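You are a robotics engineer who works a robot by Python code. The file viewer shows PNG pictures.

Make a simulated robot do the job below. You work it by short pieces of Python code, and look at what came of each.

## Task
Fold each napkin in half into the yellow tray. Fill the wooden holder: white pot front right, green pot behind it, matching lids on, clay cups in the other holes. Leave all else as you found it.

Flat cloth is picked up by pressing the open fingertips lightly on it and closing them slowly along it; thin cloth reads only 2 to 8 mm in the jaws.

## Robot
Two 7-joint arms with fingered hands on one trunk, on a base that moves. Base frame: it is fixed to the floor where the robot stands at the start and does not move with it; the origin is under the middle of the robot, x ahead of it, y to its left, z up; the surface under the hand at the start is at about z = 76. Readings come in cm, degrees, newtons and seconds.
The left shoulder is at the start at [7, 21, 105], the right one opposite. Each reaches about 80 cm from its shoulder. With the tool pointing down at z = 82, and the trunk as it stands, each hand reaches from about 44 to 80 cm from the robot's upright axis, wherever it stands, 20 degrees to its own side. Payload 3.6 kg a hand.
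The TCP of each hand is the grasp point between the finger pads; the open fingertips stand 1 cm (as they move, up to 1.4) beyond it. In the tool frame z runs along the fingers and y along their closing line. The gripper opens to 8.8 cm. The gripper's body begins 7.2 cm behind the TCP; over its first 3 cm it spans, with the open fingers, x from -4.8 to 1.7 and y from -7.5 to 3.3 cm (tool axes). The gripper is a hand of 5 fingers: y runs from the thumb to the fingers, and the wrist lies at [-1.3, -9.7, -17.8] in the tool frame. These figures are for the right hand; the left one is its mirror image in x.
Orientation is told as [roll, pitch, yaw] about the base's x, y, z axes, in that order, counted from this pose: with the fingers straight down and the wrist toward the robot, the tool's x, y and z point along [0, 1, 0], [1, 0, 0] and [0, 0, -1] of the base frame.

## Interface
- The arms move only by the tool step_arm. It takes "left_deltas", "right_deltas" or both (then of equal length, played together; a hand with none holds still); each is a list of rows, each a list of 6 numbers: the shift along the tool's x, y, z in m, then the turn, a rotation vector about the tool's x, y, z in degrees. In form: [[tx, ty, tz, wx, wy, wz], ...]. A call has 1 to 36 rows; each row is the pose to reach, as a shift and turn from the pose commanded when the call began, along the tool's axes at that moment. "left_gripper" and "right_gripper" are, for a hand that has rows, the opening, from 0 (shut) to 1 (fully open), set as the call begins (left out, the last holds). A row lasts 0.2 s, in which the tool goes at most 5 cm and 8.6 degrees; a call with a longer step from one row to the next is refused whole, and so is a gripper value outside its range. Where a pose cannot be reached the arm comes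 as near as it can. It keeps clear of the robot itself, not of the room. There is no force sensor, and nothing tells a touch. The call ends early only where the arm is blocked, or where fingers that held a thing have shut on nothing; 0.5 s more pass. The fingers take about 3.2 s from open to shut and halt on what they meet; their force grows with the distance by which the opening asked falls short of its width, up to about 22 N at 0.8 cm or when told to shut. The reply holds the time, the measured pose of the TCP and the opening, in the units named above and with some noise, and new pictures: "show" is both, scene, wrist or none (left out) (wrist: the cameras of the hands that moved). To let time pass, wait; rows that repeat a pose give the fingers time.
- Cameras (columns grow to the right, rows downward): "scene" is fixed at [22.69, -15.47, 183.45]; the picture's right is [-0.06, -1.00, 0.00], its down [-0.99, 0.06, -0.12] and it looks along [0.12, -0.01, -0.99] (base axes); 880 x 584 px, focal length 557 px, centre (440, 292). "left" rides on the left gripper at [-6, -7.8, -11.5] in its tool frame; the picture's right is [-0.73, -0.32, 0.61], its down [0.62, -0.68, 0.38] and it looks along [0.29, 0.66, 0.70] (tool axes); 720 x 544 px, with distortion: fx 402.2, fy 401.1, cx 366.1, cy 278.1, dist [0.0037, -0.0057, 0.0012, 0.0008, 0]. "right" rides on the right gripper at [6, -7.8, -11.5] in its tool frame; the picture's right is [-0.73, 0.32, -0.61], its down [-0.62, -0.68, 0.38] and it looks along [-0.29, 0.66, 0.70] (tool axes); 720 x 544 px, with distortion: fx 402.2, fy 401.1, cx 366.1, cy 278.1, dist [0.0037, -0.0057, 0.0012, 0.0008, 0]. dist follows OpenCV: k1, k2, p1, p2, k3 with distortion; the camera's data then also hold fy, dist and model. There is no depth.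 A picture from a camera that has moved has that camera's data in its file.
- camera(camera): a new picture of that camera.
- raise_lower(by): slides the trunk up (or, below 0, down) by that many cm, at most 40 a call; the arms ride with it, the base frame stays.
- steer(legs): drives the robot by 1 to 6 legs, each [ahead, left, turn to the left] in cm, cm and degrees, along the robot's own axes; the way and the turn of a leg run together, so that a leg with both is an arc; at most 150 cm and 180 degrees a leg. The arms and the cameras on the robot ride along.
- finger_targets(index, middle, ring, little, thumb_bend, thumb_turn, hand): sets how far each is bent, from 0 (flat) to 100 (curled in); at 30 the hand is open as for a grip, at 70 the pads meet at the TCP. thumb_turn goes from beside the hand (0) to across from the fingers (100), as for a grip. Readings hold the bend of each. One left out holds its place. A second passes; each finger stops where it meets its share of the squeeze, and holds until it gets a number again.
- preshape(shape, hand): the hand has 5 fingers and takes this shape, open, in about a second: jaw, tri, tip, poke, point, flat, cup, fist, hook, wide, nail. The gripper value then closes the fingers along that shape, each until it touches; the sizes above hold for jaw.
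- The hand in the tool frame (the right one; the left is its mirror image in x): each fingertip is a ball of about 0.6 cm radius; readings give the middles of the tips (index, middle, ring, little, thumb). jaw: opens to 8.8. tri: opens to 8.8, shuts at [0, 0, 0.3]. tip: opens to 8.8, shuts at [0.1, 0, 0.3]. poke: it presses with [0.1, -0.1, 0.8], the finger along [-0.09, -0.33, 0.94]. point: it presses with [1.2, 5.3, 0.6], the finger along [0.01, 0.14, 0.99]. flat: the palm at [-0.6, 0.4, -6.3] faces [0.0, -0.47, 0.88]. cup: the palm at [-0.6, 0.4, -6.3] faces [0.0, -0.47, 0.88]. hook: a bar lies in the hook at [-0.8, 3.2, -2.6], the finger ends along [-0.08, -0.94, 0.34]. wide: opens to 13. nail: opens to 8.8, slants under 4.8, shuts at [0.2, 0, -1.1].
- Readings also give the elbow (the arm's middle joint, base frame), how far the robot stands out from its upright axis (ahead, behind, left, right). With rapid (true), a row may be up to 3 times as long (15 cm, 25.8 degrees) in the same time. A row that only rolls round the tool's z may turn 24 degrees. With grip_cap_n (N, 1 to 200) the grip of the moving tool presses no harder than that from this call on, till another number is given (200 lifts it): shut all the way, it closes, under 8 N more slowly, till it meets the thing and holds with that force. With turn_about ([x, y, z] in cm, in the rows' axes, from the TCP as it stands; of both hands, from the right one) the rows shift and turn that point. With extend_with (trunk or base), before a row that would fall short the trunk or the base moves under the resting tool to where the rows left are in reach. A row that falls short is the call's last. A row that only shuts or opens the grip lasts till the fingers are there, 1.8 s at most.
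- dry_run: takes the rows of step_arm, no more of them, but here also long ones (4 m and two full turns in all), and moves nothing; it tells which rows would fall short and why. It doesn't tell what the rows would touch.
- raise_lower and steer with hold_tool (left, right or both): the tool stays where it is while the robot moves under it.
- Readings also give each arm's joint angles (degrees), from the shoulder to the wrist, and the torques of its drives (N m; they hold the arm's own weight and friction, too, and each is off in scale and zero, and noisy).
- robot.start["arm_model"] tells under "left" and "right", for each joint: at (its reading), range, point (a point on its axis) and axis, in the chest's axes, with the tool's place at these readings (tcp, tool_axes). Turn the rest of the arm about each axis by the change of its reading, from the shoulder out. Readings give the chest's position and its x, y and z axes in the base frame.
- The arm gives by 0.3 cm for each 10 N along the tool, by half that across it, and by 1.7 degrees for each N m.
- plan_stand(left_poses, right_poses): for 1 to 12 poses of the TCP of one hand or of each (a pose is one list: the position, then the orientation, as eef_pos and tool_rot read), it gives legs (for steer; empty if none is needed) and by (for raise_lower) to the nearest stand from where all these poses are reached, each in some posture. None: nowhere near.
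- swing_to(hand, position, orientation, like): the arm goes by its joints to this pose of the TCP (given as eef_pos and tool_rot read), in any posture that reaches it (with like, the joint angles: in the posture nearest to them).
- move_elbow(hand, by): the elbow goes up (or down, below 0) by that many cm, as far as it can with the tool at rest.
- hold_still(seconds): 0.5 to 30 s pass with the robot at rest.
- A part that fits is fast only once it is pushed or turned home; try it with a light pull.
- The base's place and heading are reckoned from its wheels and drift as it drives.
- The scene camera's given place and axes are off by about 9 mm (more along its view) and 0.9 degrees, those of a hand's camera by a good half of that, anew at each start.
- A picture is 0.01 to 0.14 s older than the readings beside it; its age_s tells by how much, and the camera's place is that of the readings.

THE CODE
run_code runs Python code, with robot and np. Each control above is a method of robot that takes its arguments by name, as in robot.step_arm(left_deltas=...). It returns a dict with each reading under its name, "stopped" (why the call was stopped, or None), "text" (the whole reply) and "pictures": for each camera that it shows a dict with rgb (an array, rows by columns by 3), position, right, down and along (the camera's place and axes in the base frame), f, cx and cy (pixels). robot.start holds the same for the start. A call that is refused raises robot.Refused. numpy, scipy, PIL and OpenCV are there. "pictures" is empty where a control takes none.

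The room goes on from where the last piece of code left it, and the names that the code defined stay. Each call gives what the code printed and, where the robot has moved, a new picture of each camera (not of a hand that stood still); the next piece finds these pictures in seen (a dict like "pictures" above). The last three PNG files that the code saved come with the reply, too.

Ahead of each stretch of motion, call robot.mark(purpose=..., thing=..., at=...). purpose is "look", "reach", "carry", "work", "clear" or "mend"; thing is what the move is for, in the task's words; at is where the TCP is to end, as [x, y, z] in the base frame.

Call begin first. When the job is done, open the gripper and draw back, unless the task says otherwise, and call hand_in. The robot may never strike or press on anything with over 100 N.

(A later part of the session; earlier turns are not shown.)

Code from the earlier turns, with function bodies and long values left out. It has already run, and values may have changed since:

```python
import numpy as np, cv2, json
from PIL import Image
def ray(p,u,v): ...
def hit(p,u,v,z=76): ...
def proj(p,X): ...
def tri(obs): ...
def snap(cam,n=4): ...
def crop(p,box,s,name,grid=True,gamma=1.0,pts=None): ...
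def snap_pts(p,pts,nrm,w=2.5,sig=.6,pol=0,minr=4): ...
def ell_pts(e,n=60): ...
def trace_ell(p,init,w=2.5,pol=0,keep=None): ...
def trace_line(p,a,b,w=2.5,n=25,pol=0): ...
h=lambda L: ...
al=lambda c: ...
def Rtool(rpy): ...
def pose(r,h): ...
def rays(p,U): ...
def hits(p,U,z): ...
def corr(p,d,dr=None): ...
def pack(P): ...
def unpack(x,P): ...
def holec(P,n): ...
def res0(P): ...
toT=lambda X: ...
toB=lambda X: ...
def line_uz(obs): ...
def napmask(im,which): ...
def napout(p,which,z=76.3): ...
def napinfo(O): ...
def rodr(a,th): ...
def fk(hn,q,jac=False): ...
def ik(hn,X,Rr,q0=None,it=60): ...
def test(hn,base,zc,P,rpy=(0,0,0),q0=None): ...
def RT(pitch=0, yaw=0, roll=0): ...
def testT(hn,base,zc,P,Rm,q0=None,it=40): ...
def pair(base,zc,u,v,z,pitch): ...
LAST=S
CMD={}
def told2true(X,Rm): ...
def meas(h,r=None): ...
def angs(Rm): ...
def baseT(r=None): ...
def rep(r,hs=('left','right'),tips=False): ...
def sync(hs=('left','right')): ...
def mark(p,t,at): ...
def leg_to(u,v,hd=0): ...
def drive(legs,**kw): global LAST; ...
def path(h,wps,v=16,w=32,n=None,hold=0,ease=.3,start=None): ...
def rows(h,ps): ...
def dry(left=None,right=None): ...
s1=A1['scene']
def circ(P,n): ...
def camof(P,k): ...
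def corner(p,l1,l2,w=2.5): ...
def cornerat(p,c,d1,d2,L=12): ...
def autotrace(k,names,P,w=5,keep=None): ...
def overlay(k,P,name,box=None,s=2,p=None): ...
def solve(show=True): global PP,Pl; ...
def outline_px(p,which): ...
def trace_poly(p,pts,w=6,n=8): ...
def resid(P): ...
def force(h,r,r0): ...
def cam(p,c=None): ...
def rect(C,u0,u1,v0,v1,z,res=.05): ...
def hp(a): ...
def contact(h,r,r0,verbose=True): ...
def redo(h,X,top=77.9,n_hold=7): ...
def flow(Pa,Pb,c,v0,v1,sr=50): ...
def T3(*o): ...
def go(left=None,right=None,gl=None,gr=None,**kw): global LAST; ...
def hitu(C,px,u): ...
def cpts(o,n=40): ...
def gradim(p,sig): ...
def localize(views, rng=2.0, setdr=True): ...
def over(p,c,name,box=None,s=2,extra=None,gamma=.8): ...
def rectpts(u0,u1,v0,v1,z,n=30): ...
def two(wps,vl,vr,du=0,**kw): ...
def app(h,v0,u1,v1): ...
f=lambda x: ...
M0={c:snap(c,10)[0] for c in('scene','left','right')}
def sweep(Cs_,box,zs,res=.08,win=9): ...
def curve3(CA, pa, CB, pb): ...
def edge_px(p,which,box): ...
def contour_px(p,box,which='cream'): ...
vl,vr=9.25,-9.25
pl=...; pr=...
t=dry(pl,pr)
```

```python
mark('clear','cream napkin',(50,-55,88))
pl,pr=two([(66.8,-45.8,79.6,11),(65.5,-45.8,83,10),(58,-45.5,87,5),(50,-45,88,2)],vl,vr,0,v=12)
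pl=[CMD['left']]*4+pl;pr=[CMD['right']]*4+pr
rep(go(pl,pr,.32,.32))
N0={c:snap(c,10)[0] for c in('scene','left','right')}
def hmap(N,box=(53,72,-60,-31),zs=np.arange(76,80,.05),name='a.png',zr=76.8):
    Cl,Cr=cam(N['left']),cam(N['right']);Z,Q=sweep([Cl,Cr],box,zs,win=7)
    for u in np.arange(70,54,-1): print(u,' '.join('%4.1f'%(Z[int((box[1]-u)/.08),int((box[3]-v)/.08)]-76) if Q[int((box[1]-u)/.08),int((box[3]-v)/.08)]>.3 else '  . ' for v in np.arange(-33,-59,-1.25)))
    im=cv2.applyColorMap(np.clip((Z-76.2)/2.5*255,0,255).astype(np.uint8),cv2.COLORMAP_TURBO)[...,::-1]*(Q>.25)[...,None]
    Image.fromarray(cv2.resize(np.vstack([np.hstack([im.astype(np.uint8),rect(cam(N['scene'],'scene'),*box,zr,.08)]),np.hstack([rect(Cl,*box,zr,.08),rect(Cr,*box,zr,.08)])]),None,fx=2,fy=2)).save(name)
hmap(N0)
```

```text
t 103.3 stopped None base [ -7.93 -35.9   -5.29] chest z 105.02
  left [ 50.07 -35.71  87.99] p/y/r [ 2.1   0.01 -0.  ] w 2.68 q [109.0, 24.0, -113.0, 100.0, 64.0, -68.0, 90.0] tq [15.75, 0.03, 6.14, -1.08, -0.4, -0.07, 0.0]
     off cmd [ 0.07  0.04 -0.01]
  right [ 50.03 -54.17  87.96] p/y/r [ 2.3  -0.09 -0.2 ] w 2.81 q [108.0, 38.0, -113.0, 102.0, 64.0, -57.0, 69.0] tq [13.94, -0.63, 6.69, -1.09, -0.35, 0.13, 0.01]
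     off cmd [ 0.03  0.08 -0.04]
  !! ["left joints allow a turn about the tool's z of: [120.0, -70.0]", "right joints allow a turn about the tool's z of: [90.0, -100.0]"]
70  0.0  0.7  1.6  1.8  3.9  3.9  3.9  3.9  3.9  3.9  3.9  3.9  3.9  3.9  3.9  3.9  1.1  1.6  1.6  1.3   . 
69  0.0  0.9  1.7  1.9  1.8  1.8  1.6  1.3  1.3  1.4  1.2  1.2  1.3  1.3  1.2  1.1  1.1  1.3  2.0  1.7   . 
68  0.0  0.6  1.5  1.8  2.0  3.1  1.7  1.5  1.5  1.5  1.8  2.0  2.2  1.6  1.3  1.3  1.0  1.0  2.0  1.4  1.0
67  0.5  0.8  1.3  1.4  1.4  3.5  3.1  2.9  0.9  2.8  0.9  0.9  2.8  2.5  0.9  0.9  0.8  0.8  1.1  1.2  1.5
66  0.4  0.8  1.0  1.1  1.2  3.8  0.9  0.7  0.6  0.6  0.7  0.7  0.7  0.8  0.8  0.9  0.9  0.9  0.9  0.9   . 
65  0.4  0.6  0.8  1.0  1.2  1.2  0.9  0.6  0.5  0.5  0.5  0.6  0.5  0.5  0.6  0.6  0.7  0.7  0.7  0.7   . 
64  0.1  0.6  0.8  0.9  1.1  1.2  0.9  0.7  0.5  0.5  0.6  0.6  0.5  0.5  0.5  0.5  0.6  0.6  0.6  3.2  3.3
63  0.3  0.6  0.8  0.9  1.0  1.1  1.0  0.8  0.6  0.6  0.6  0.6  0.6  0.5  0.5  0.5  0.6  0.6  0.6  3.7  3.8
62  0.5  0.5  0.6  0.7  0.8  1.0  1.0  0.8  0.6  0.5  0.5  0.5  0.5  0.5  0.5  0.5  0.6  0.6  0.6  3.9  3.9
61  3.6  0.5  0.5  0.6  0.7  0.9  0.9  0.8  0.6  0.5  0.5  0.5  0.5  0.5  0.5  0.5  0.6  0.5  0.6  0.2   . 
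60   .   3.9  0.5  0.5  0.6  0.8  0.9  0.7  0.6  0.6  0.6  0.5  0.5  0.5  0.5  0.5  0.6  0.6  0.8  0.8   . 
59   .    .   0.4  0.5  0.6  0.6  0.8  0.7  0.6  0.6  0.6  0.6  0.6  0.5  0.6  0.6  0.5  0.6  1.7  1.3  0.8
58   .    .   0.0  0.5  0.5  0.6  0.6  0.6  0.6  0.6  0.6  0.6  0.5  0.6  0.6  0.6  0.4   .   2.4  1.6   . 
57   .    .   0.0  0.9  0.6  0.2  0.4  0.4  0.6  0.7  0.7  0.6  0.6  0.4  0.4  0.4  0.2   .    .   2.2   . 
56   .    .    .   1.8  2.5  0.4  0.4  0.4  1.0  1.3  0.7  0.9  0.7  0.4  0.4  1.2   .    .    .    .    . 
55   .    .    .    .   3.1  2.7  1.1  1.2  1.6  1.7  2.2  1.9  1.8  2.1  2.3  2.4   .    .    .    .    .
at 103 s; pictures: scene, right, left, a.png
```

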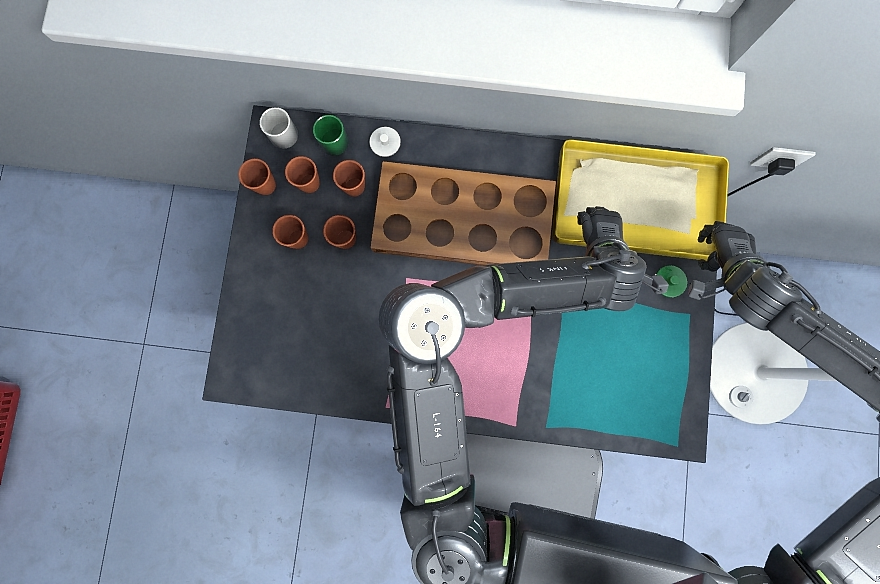

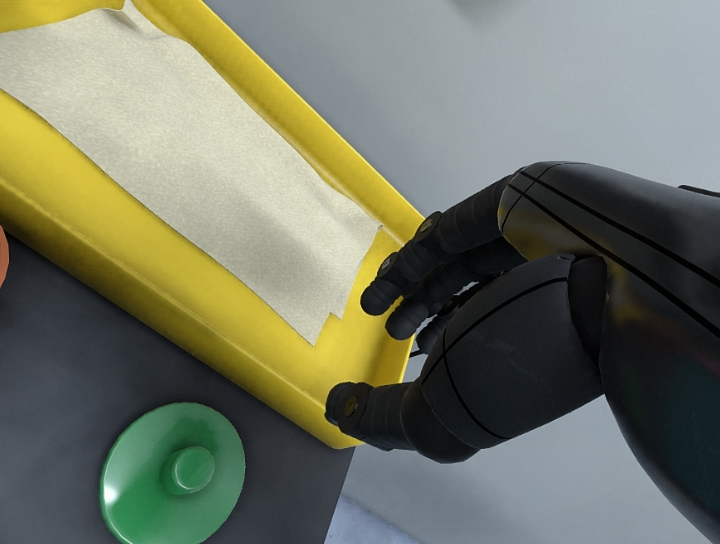

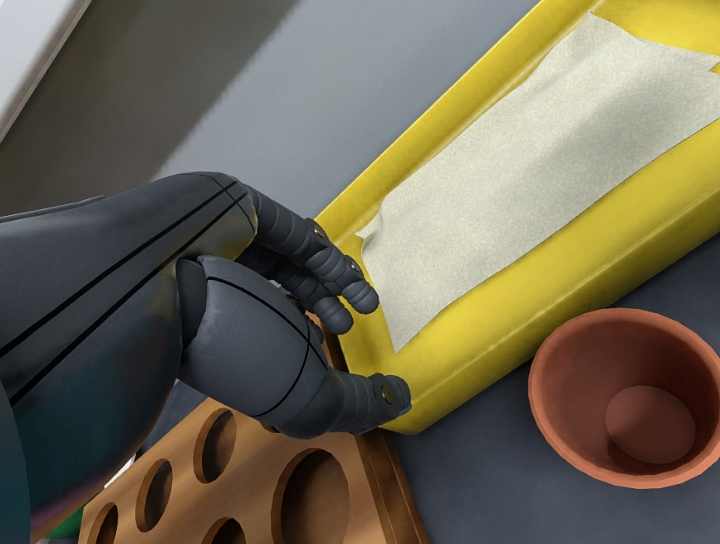

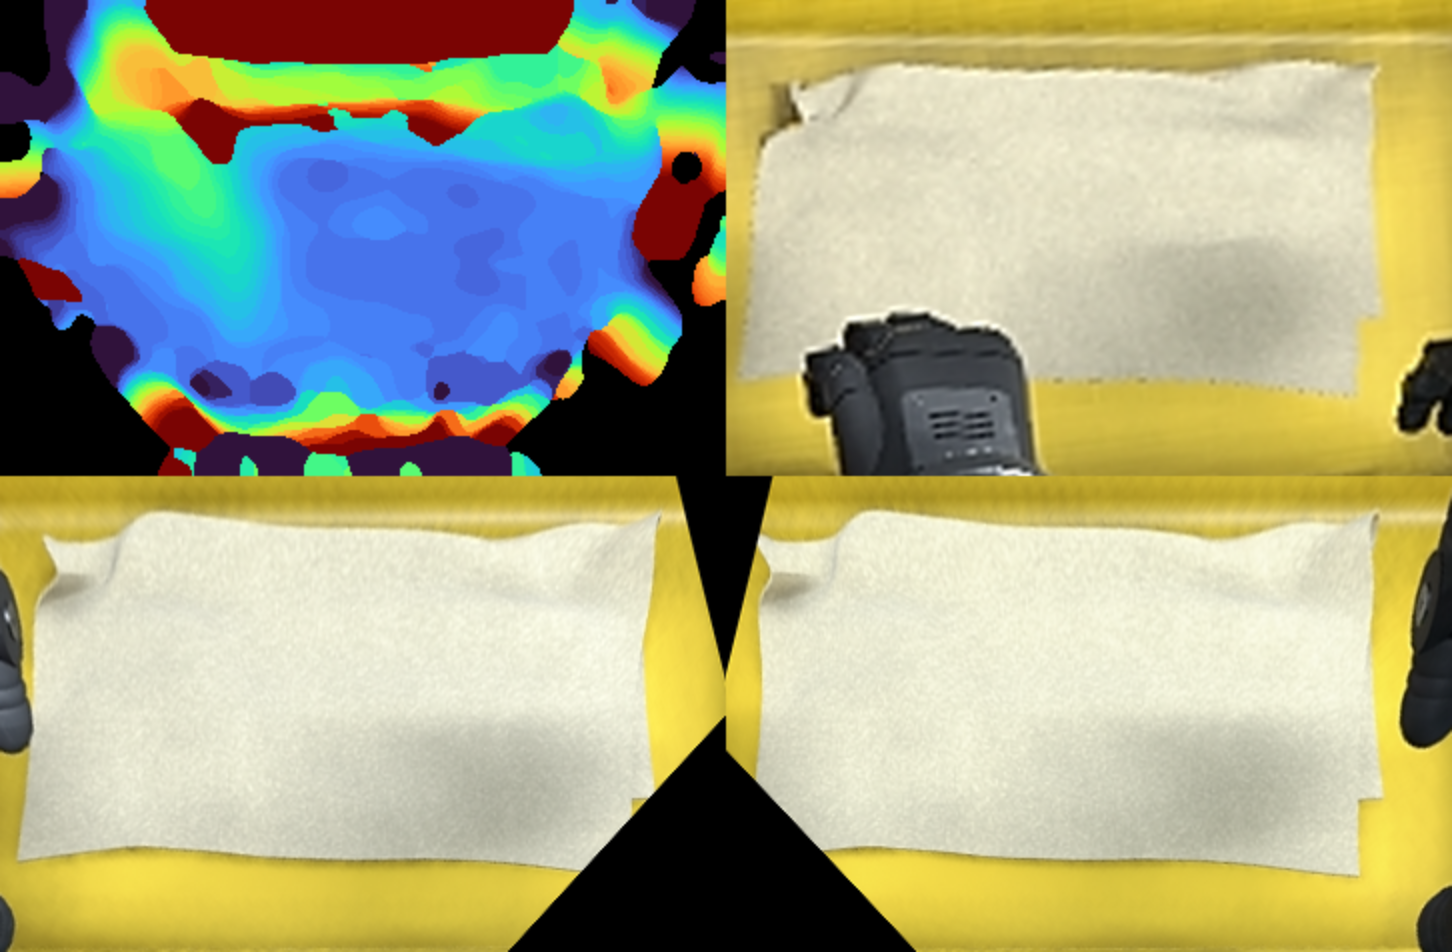

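```python
def fine(N,box,zs,res=.05,win=9,which='cream'):
    Cl,Cr=cam(N['left']),cam(N['right']);sc=[]
    ms=[cv2.erode(napmask(C['rgb'],which),np.ones((5,5),np.uint8)) for C in(Cl,Cr)]
    hps=[]
    for C,m in zip((Cl,Cr),ms):
        g=cv2.cvtColor(C['rgb'],cv2.COLOR_RGB2GRAY).astype(np.float32);mf=m.astype(np.float32)
        lo=cv2.GaussianBlur(g*mf,(0,0),4)/(cv2.GaussianBlur(mf,(0,0),4)+1e-4);q=dict(C);q['rgb']=np.dstack([(g-lo)*mf,mf,mf]);hps.append(q)
    for z in zs:
        a,b=[rect(q,*box,z,res) for q in hps];m=a[...,1]*b[...,1];A=cv2.GaussianBlur(a[...,0],(0,0),1.6)*m;Bb=cv2.GaussianBlur(b[...,0],(0,0),1.6)*m
        bl=lambda x:cv2.GaussianBlur(x,(0,0),win);sc.append(bl(A*Bb)/np.sqrt(np.abs(bl(A*A)*bl(Bb*Bb))+1e-3)*(bl(m)>.4))
    sc=np.array(sc);return np.array(zs)[sc.argmax(0)],sc.max(0)
box=(54,71,-59,-31)
ims=[]
for N in(M0,N0):
    Z,Q=fine(N,box,np.arange(76.2,78.4,.02))
    ims.append(cv2.applyColorMap(np.clip((Z-76.3)/.9*255,0,255).astype(np.uint8),cv2.COLORMAP_TURBO)[...,::-1]*(Q>.35)[...,None])
for u in np.arange(66,55.5,-.75): print(u,' '.join('%4.2f'%(Z[int((71-u)/.05),int((-31-v)/.05)]-76) if Q[int((71-u)/.05),int((-31-v)/.05)]>.35 else '  . ' for v in np.arange(-32.5,-57,-1.1)))
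Image.fromarray(cv2.resize(np.vstack(ims).astype(np.uint8),None,fx=2,fy=2)).save('a.png')
crop(N0['left'],(340,190,500,370),7,'b.png',gamma=2.2);crop(N0['scene'],(560,150,620,225),14,'c.png',gamma=2)
```

```text
66.0 0.74 1.56 1.60 1.10 1.18 1.26 1.16 0.94 0.78 0.70 0.66 0.68 0.68 0.72 0.76 0.80 0.88 0.94 1.02 0.98 0.92 0.80 0.60
65.25 0.62 0.62 0.82 0.96 1.14 1.28 1.22 0.98 0.74 0.58 0.50 0.52 0.56 0.58 0.56 0.56 0.58 0.62 0.68 0.82 0.80 0.74 0.66
64.5 0.50 0.54 0.70 0.88 1.02 1.18 1.22 1.02 0.74 0.56 0.52 0.52 0.56 0.54 0.54 0.52 0.54 0.58 0.60 0.64 0.70 0.66 0.68
63.75 0.46 0.54 0.70 0.86 0.98 1.12 1.20 1.06 0.80 0.60 0.54 0.56 0.62 0.60 0.56 0.54 0.52 0.54 0.56 0.62 0.62 0.64 0.70
63.0 0.50 0.56 0.68 0.82 0.94 1.06 1.14 1.08 0.88 0.64 0.56 0.58 0.64 0.62 0.60 0.54 0.54 0.56 0.60 0.58 0.58 0.66 0.60
62.25 0.50 0.56 0.62 0.70 0.78 0.90 1.02 1.06 0.92 0.64 0.56 0.56 0.56 0.58 0.56 0.52 0.54 0.54 0.58 0.56 0.60 0.62 0.52
61.5 0.50 0.58 0.58 0.60 0.68 0.80 0.92 1.02 0.88 0.64 0.56 0.54 0.54 0.54 0.52 0.52 0.56 0.58 0.54 0.58 0.60 0.62 0.48
60.75 0.54 0.56 0.56 0.54 0.62 0.72 0.84 0.96 0.86 0.64 0.56 0.54 0.52 0.52 0.52 0.52 0.52 0.54 0.58 0.58 0.60 0.64 0.54
60.0 0.52 0.54 0.54 0.54 0.58 0.66 0.76 0.90 0.80 0.68 0.62 0.60 0.56 0.56 0.56 0.56 0.56 0.58 0.60 0.58 0.64 0.66 0.60
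59.25   .  0.54 0.56 0.56 0.56 0.58 0.66 0.82 0.76 0.68 0.64 0.62 0.60 0.62 0.58 0.60 0.58 0.62 0.60 0.58 0.60 0.66   . 
58.5   .  0.52 0.56 0.58 0.58 0.58 0.62 0.76 0.72 0.66 0.62 0.64 0.60 0.64 0.60 0.58 0.62 0.62 0.60 0.58 0.58 0.66   . 
57.75   .    .  0.58 0.60 0.60 0.58 0.62 0.68 0.66 0.60 0.62 0.62 0.60 0.62 0.58 0.60 0.60 0.60 0.58 0.54 0.54 0.56   . 
57.0   .    .    .    .    .    .    .  0.88 0.72 0.60 0.62 0.62 0.60 0.62 0.60 0.60 0.58 0.60 0.52 0.54 0.54   .    . 
56.25   .    .    .    .    .    .    .    .    .    .    .    .    .    .    .    .  1.52 1.42 1.26 1.08   .    .    .
at 103 s; pictures: a.png, b.png, c.png
```

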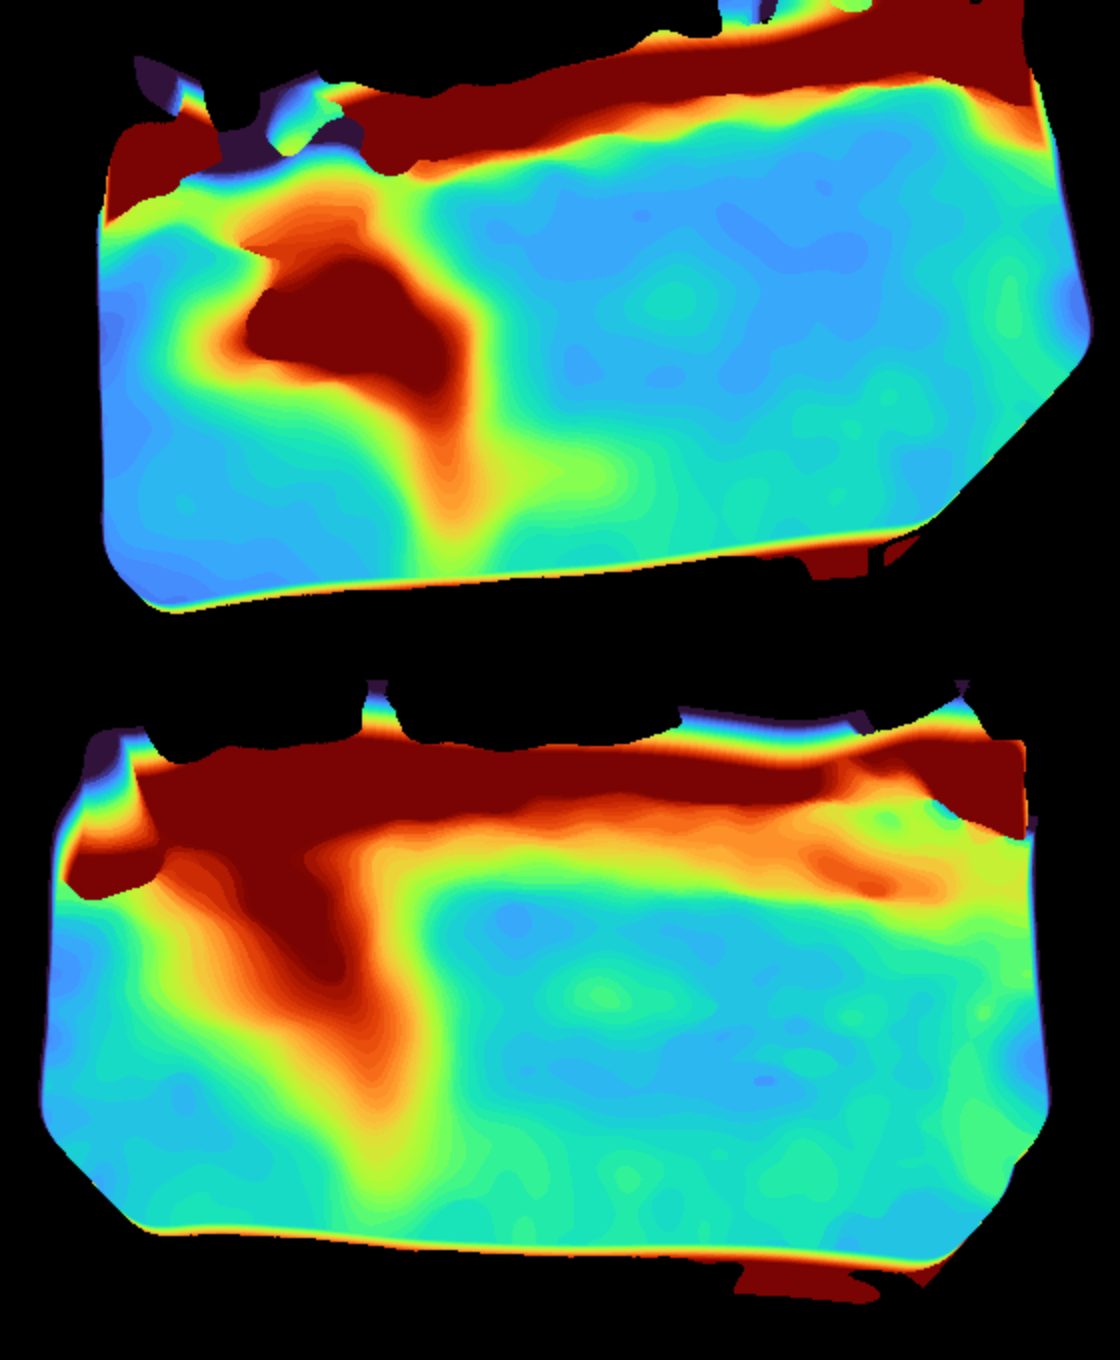

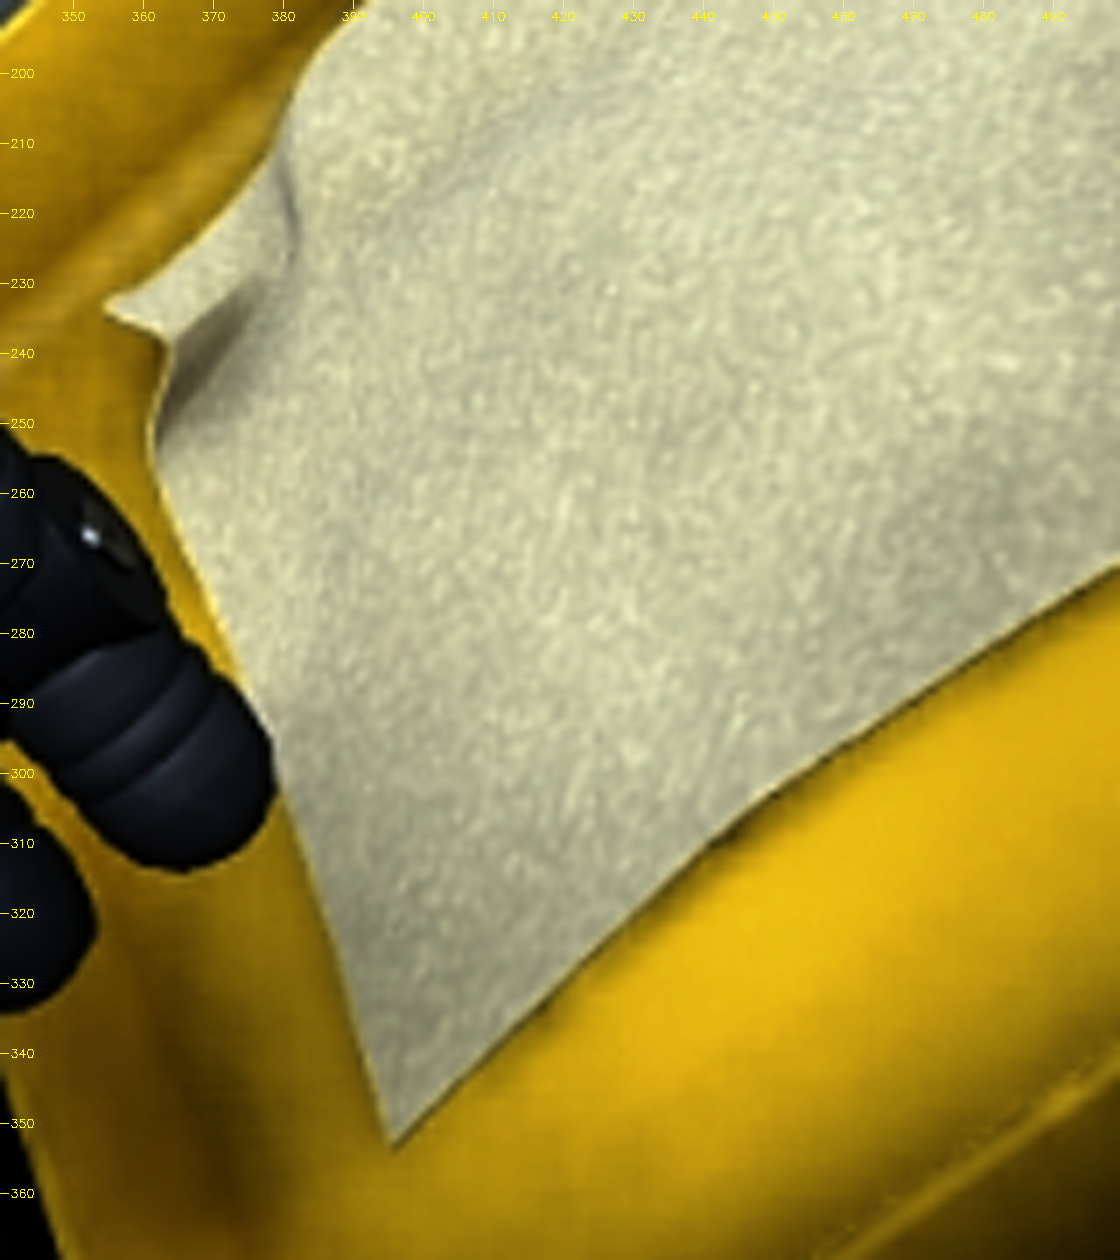

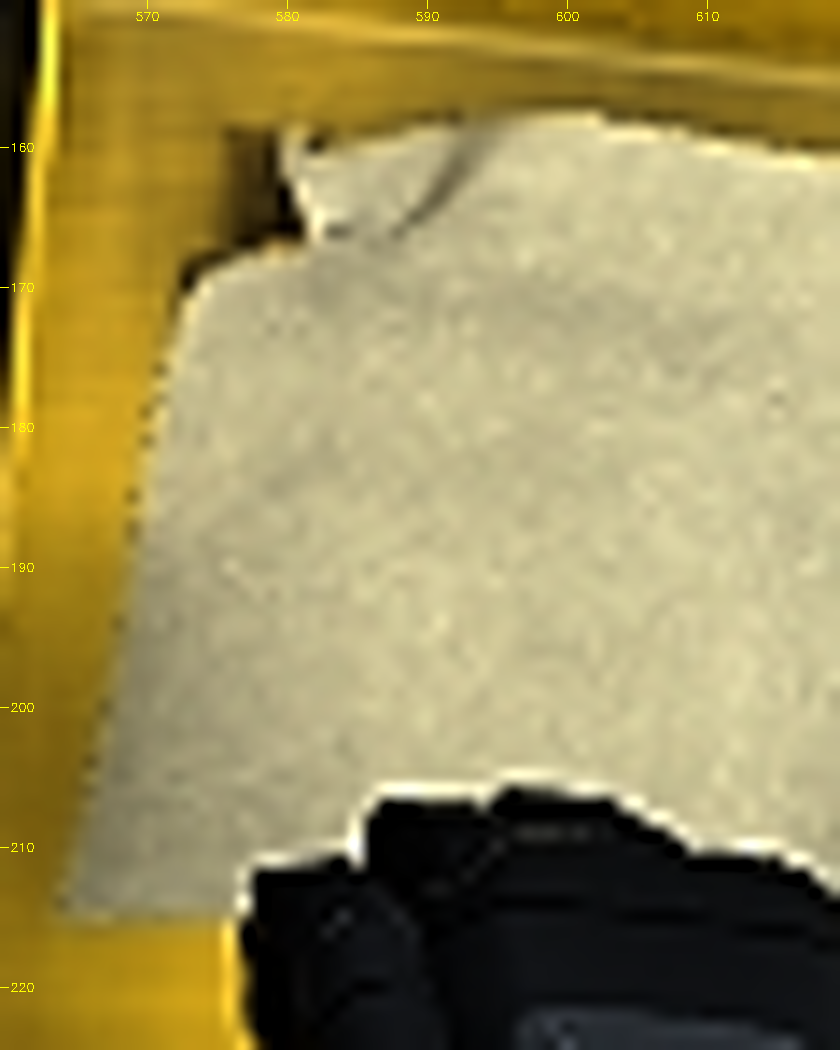

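```python
def corn(N,pxs): return toT(hits(cam(N['scene'],'scene'),pxs,76.55)[0])[:,:2]
ca_=np.array([toT(hit(cam(M0['left']),443.5,359,76.55))[:2],toT(hit(cam(M0['right']),348,320,76.55))[:2]])
cb_=np.array([toT(hit(cam(N0['left']),395.5,353.5,76.55))[:2],toT(hit(cam(N0['right']),313,347,76.55))[:2]])
print(ca_,cb_)
box=(53,71,-60,-30);maps=[]
for N,c2 in((M0,ca_),(N0,cb_)):
    Z,Q=fine(N,box,np.arange(76.2,77.6,.01),win=12);ev=(c2[1]-c2[0])/np.linalg.norm(c2[1]-c2[0]);eu=np.array([-ev[1],ev[0]])
    A=np.zeros((8,16))
    for i in range(8):
        for j in range(16):
            P=c2[0]+ev*(1+j*1.5)+eu*(1.2+i*1.0);a,b=int((71-P[0])/.05),int((-30-P[1])/.05);A[7-i,j]=Z[a,b]-76 if Q[a,b]>.3 else np.nan
    maps.append(A);print((A*100).round())
print(((maps[1]-maps[0])*100).round())
```

```text
[[ 55.36 -33.51]
 [ 57.94 -58.23]] [[ 56.78 -31.55]
 [ 56.13 -56.4 ]]
[[ 47.  55.  68. 114. 123.  93.  59.  51.  50.  50.  51.  49.  49.  51.  55.  57.]
 [ 45.  62.  92. 131. 140. 123.  74.  53.  51.  54.  54.  50.  49.  51.  55.  59.]
 [ 49.  65.  92. 130. 138. 131.  89.  56.  53.  56.  55.  51.  50.  52.  56.  61.]
 [ 48.  55.  66.  73.  97. 120.  86.  57.  51.  52.  52.  51.  51.  53.  56.  62.]
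 [ 48.  52.  57.  62.  71. 104.  82.  60.  55.  53.  52.  52.  54.  56.  56.  61.]
 [ 51.  52.  54.  56.  62.  93.  85.  72.  65.  59.  55.  56.  57.  58.  55.  60.]
 [ 50.  52.  52.  53.  57.  87.  85.  72.  69.  62.  58.  58.  58.  55.  55.  nan]
 [ 46.  49.  50.  52.  55.  76.  72.  63.  64.  61.  59.  58.  59.  54.  nan  nan]]
[[ 57.  69.  91. 112. 122.  99.  64.  53.  53.  56.  54.  54.  57.  61.  66.  67.]
 [ 50.  64.  84. 102. 118. 105.  71.  55.  57.  62.  57.  54.  55.  55.  59.  62.]
 [ 51.  61.  79.  95. 109. 106.  79.  58.  57.  62.  58.  54.  55.  59.  57.  62.]
 [ 53.  58.  65.  75.  92. 102.  82.  58.  54.  54.  53.  52.  55.  56.  57.  63.]
 [ 54.  56.  55.  65.  81.  94.  78.  59.  55.  53.  54.  52.  54.  59.  58.  64.]
 [ 52.  54.  54.  59.  67.  84.  76.  64.  61.  58.  57.  57.  59.  59.  59.  66.]
 [ nan  54.  57.  57.  60.  77.  72.  65.  62.  61.  59.  58.  61.  59.  58.  60.]
 [ nan  55.  58.  58.  59.  68.  66.  61.  62.  61.  59.  60.  60.  57.  54.  54.]]
[[ 10.  14.  23.  -2.  -1.   6.   5.   2.   3.   6.   3.   5.   8.  10.  11.  10.]
 [  5.   2.  -8. -29. -22. -18.  -3.   2.   6.   8.   3.   4.   6.   4.   4.   3.]
 [  2.  -4. -13. -35. -29. -25. -10.   2.   4.   6.   3.   3.   5.   7.   1.   1.]
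 [  5.   3.  -1.   2.  -5. -18.  -4.   1.   3.   2.   1.   1.   4.   3.   1.   1.]
 [  6.   4.  -2.   3.  10. -10.  -4.  -1.   0.   0.   2.   0.   0.   3.   2.   3.]
 [  1.   2.   0.   3.   5.  -9.  -9.  -8.  -4.  -1.   2.   1.   2.   1.   4.   6.]
 [ nan   2.   5.   4.   3. -10. -13.  -7.  -7.  -1.   1.   0.   3.   4.   3.  nan]
 [ nan   6.   8.   6.   4.  -8.  -6.  -2.  -2.   0.   0.   2.   1.   3.  nan  nan]]
at 103 s; pictures: none, as the robot has not moved
```

```python
mark('reach','pink napkin',(43.9,-39.8,88))
rep(drive([leg_to(-15.5,-27,0)]))
K0={c:snap(c,6)[0] for c in('scene','left','right')}
localize([(K0['left'],'left',['hB3','hB2','hF3','hF2','hF1']),(K0['right'],'right',['hB3','hF3','hB2','hF2'])])
rep(LAST)
def around(p,c,P,r,s_,name,gamma=1.5):
    u,v=proj(cam(p,c),toB(P))[0];H,W=p['rgb'].shape[:2];u=int(np.clip(u,r,W-r));v=int(np.clip(v,r,H-r));crop(p,(u-r,v-r,u+r,v+r),s_,name,gamma=gamma)
around(K0['left'],'left',(63,-33,77),80,7,'a.png');around(K0['scene'],'scene',(62,-45,77),85,7,'b.png')
```

```text
t 105.4 stopped None base [-15.84 -26.69   0.41] chest z 105.02
  left [ 41.94 -21.48  87.98] p/y/r [2.   5.31 0.  ] w 2.68 q [109.0, 24.0, -113.0, 100.0, 64.0, -68.0, 90.0] tq [15.47, 0.81, 5.92, -1.41, -0.46, 0.05, 0.02]
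     off cmd [0. 0. 0.]
  right [ 43.59 -39.9   87.99] p/y/r [ 2.1   5.21 -0.1 ] w 2.81 q [108.0, 38.0, -113.0, 101.0, 64.0, -57.0, 69.0] tq [13.74, -1.43, 6.59, -1.68, -0.32, 0.2, 0.02]
     off cmd [0. 0. 0.]
drift [0.44 0.73 0.25] sd [0.02 0.02 0.07] median px 0.28
t 105.4 stopped None base [-15.7  -26.82   0.25] chest z 105.02
  left [ 42.09 -21.76  87.98] p/y/r [2.   5.15 0.  ] w 2.68 q [109.0, 24.0, -113.0, 100.0, 64.0, -68.0, 90.0] tq [15.47, 0.81, 5.92, -1.41, -0.46, 0.05, 0.02]
     off cmd [0. 0. 0.]
  right [ 43.68 -40.19  87.99] p/y/r [ 2.1   5.05 -0.1 ] w 2.81 q [108.0, 38.0, -113.0, 101.0, 64.0, -57.0, 69.0] tq [13.74, -1.43, 6.59, -1.68, -0.32, 0.2, 0.02]
     off cmd [0. 0. 0.]
at 105 s; pictures: scene, right, left, a.png, b.png
```

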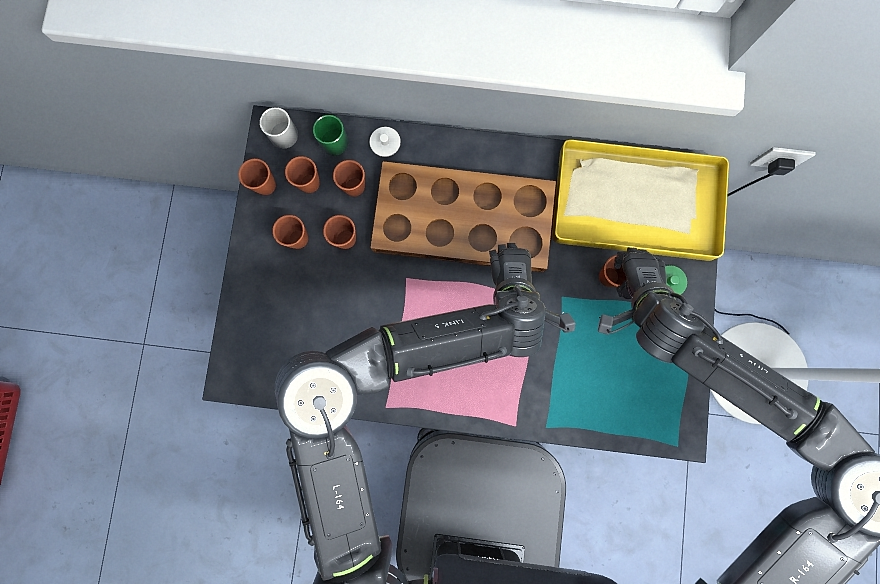

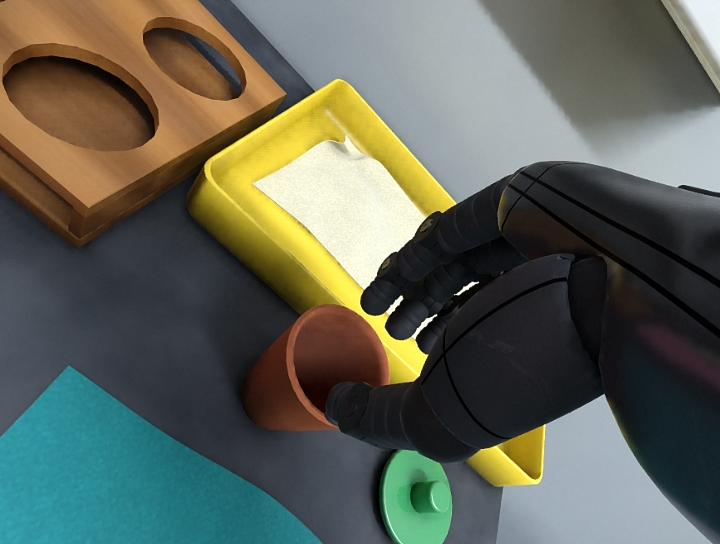

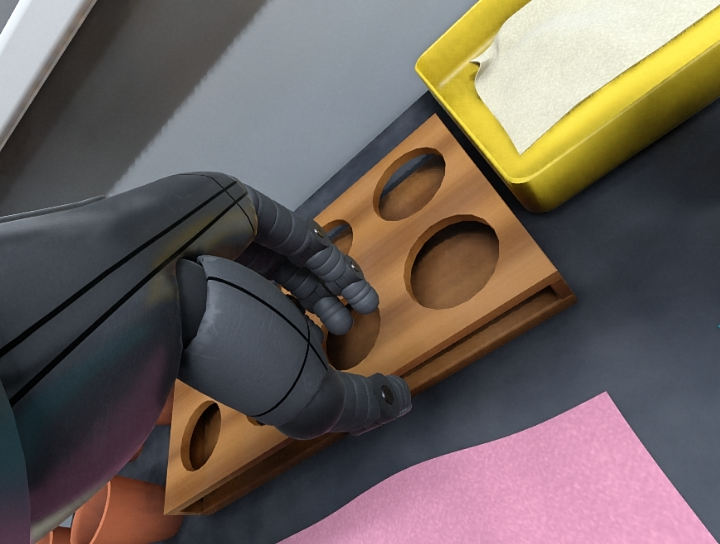

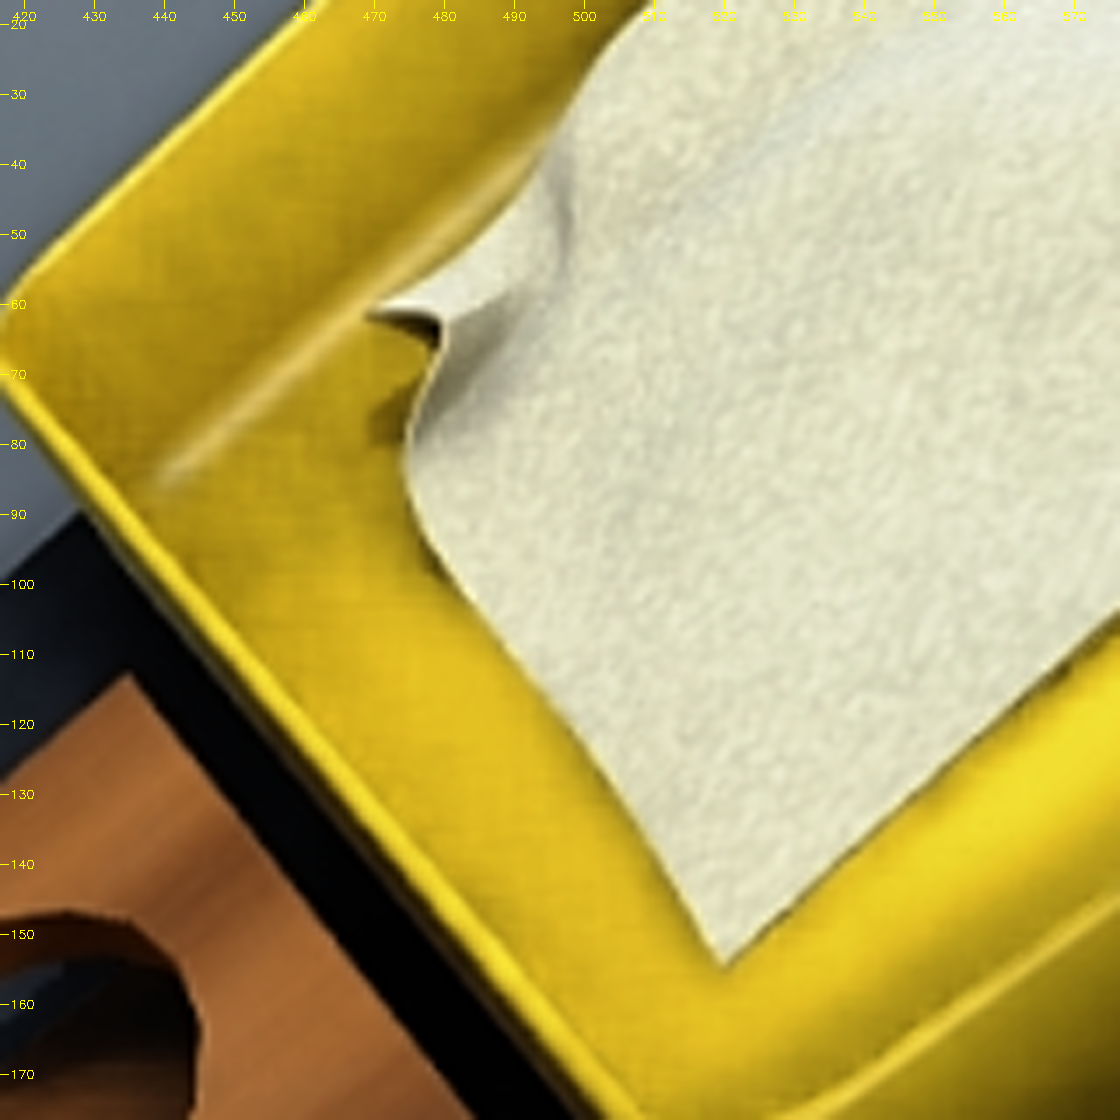

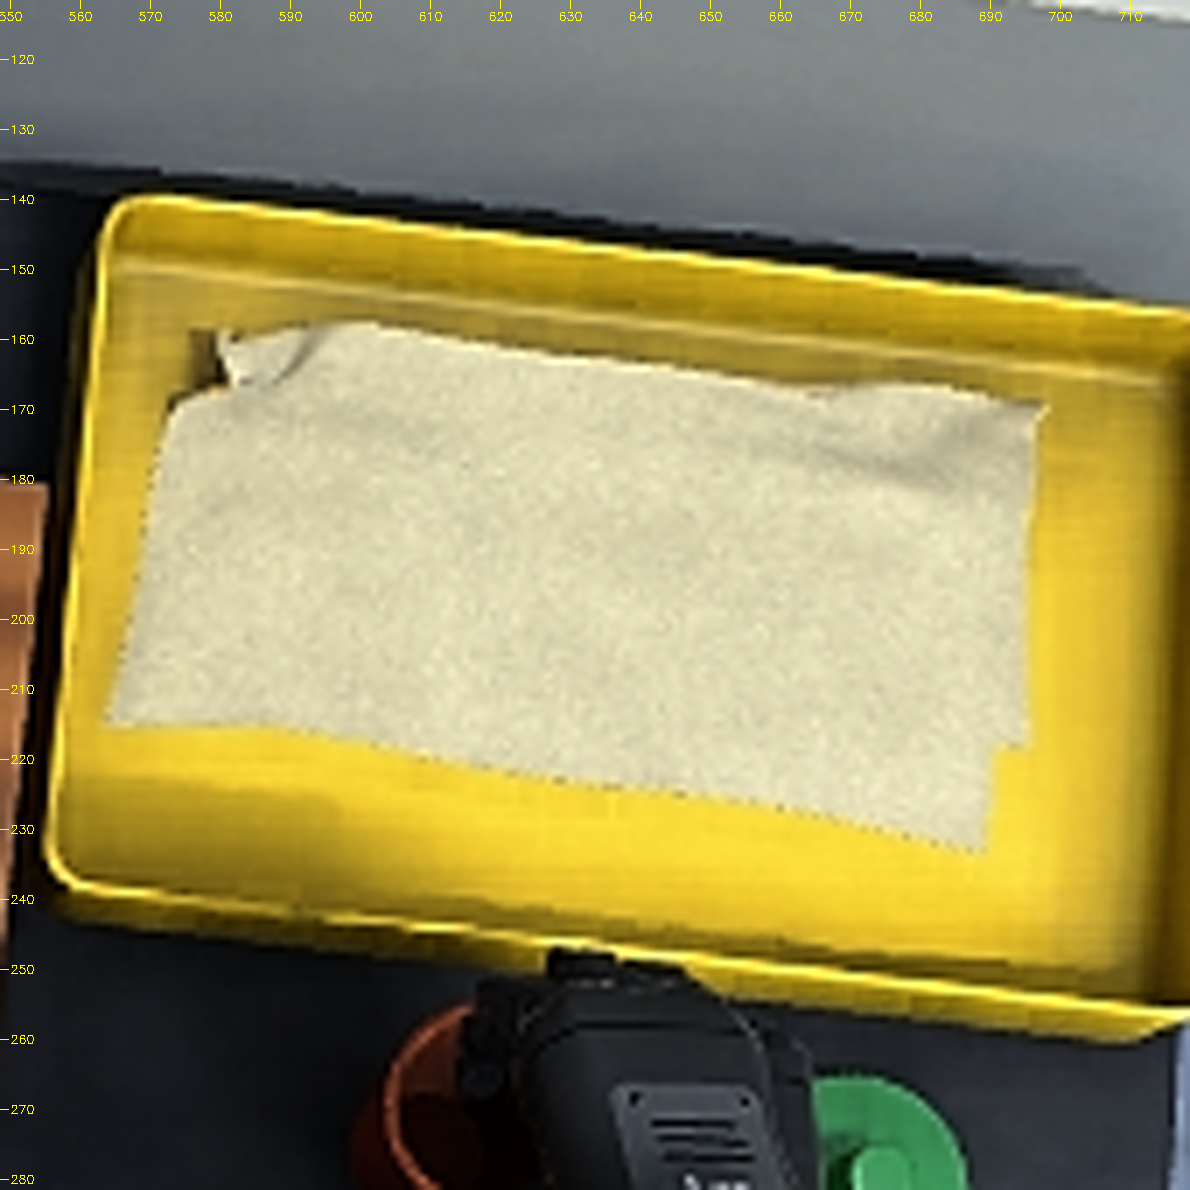

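```python
napinfo(napout(cam(s1,'scene'),'pink',76.1))
mark('reach','pink napkin',(28.1,-24.9,76.87))
pr=path('right',[((38,-25.5,87),RT(1))],v=16);pl=path('left',[((36,-5.8,87),RT(1))],n=len(pr))
rep(go(pl,pr,.85,.85,grip_cap_n=200))
K1={c:snap(c,10)[0] for c in('left','right')}
around(K1['right'],'right',(63,-33,77),60,9,'a.png')
localize([(K1['left'],'left',['hB1','hB2','hF3','hF2','hF1']),(K1['right'],'right',['hB3','hF3','hB2','hF2','hF1'])])
```

```text
corners FL,FR,NR,NL [[40.7, -2.5], [40.2, -27.1], [19.7, -26.5], [15.9, -1.8]]
  v -26.1 u 19.5..40.5 mid 29.99
  v -22.3 u 18.8..40.5 mid 29.63
  v -18.5 u 16.1..41.1 mid 28.58
  v -14.6 u 16.0..41.4 mid 28.70
  v -10.8 u 16.1..41.2 mid 28.66
  v -7.0 u 16.3..40.9 mid 28.61
  v -3.2 u 15.8..40.9 mid 28.34
  sides at mid -27.6 -2.1
t 108.3 stopped None base [-15.7  -26.82   0.25] chest z 105.05
  left [35.96 -5.81 86.97] p/y/r [0.8  0.25 0.1 ] w 7.71 q [115.0, 57.0, -120.0, 121.0, 59.0, -60.0, 75.0] tq [11.44, -2.57, 6.13, -0.68, -0.37, 0.1, 0.07]
     off cmd [-0.04 -0.01 -0.03]
  right [ 38.04 -25.51  87.04] p/y/r [0.7  0.15 0.2 ] w 7.66 q [109.0, 16.0, -112.0, 102.0, 65.0, -68.0, 95.0] tq [13.98, 0.94, 6.18, -1.66, -0.45, -0.06, 0.02]
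     off cmd [ 0.04 -0.01  0.04]
  !! ["left joints allow a turn about the tool's z of: [120.0, -90.0]", "right joints allow a turn about the tool's z of: [70.0, -130.0]"]
drift [0.44 0.75 0.14] sd [0.01 0.02 0.05] median px 0.32
at 108 s; pictures: scene, right, left, a.png
```

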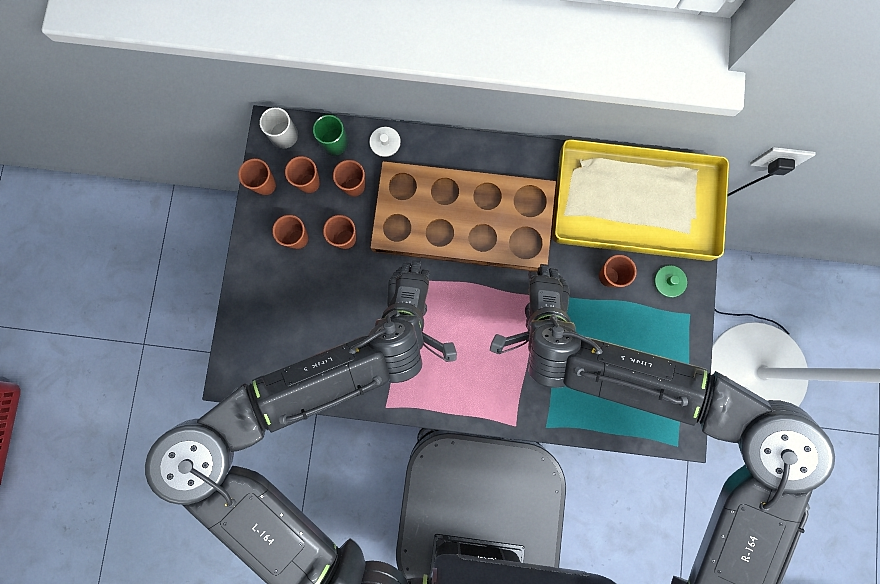

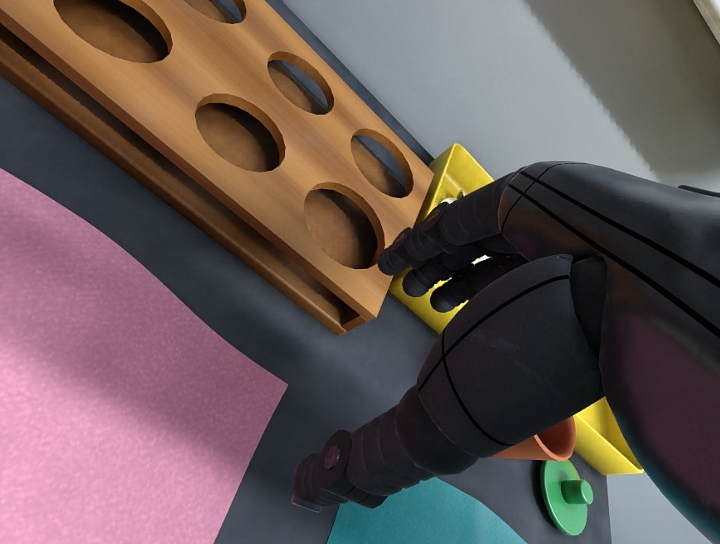

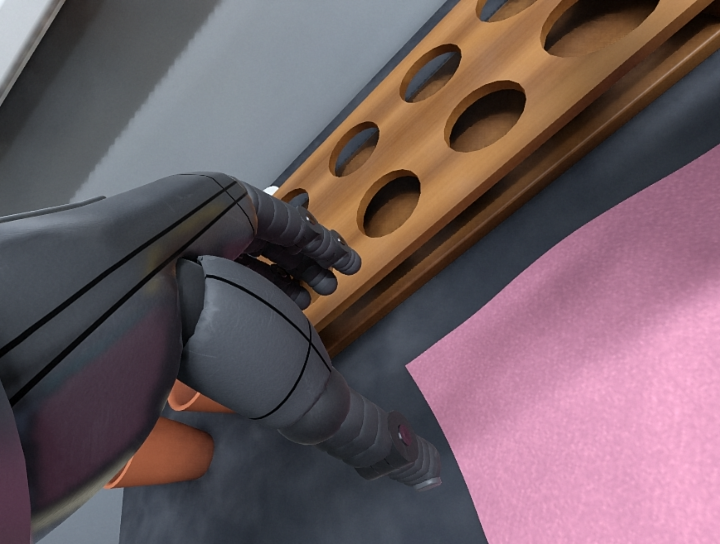

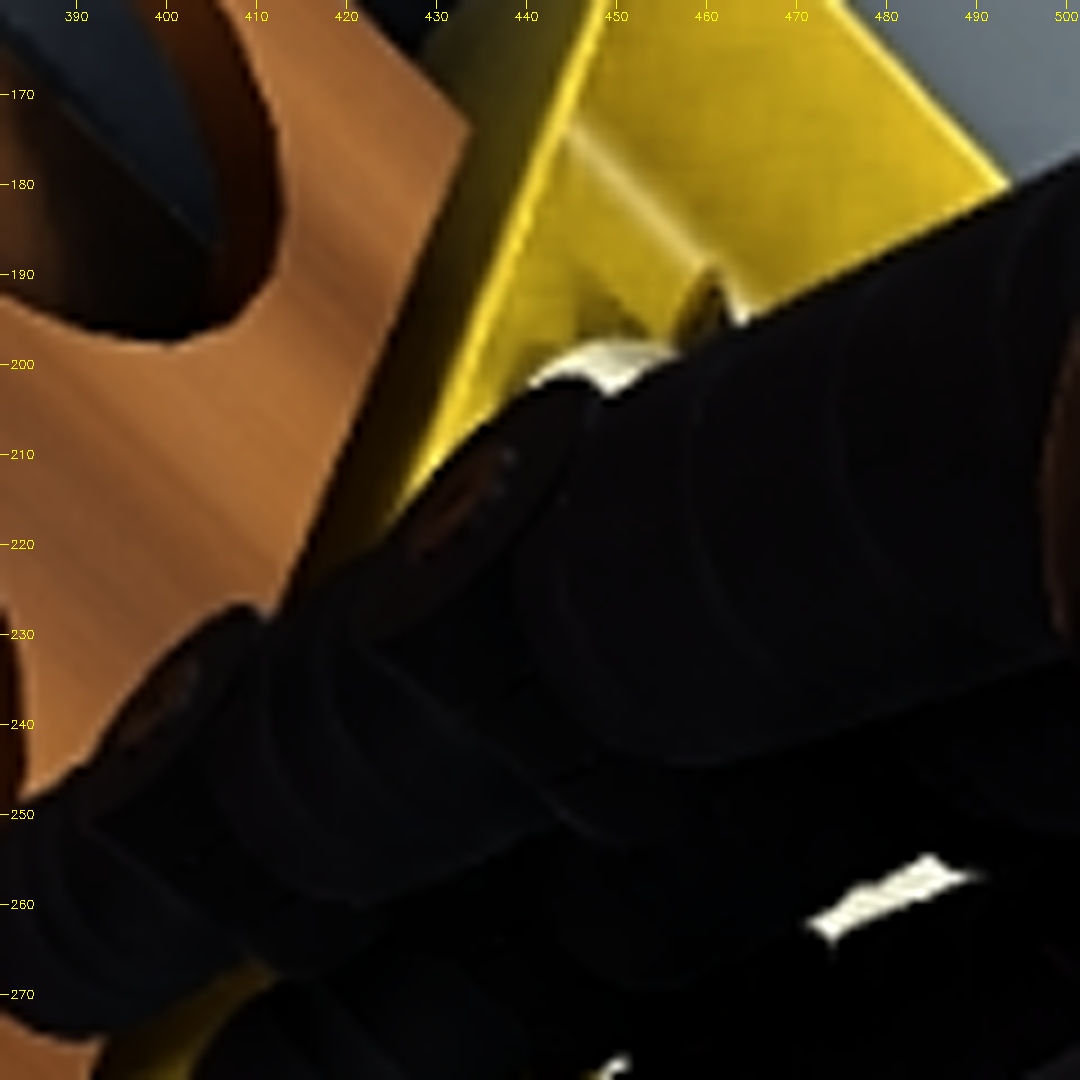

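```python
Ca,Cb=cam(K0['left']),cam(K1['right'])
tip=T3((Ca,468.5,61),(Cb,460.5,189));print(tip)
def pl_n(C,a,b): return np.cross(ray(C,*a)[1],ray(C,*b)[1])
d=np.cross(pl_n(Ca,(469,62),(479,66.5)),pl_n(Cb,(459.5,189.5),(456.3,197.5)));d=toT(d/np.linalg.norm(d));print(d*np.sign(-d[2]))
around(K0['right'],'right',(66,-33,77),40,13,'a.png',gamma=1.2);crop(K0['left'],(455,45,505,95),20,'b.png',gamma=.9);crop(K1['right'],(435,175,475,215),25,'c.png',gamma=.7)
```

```text
(array([ 68.28, -33.37,  77.93]), array([0., 0.]))
[-0.34 -0.47 -0.82]
at 108 s; pictures: a.png, b.png, c.png
```

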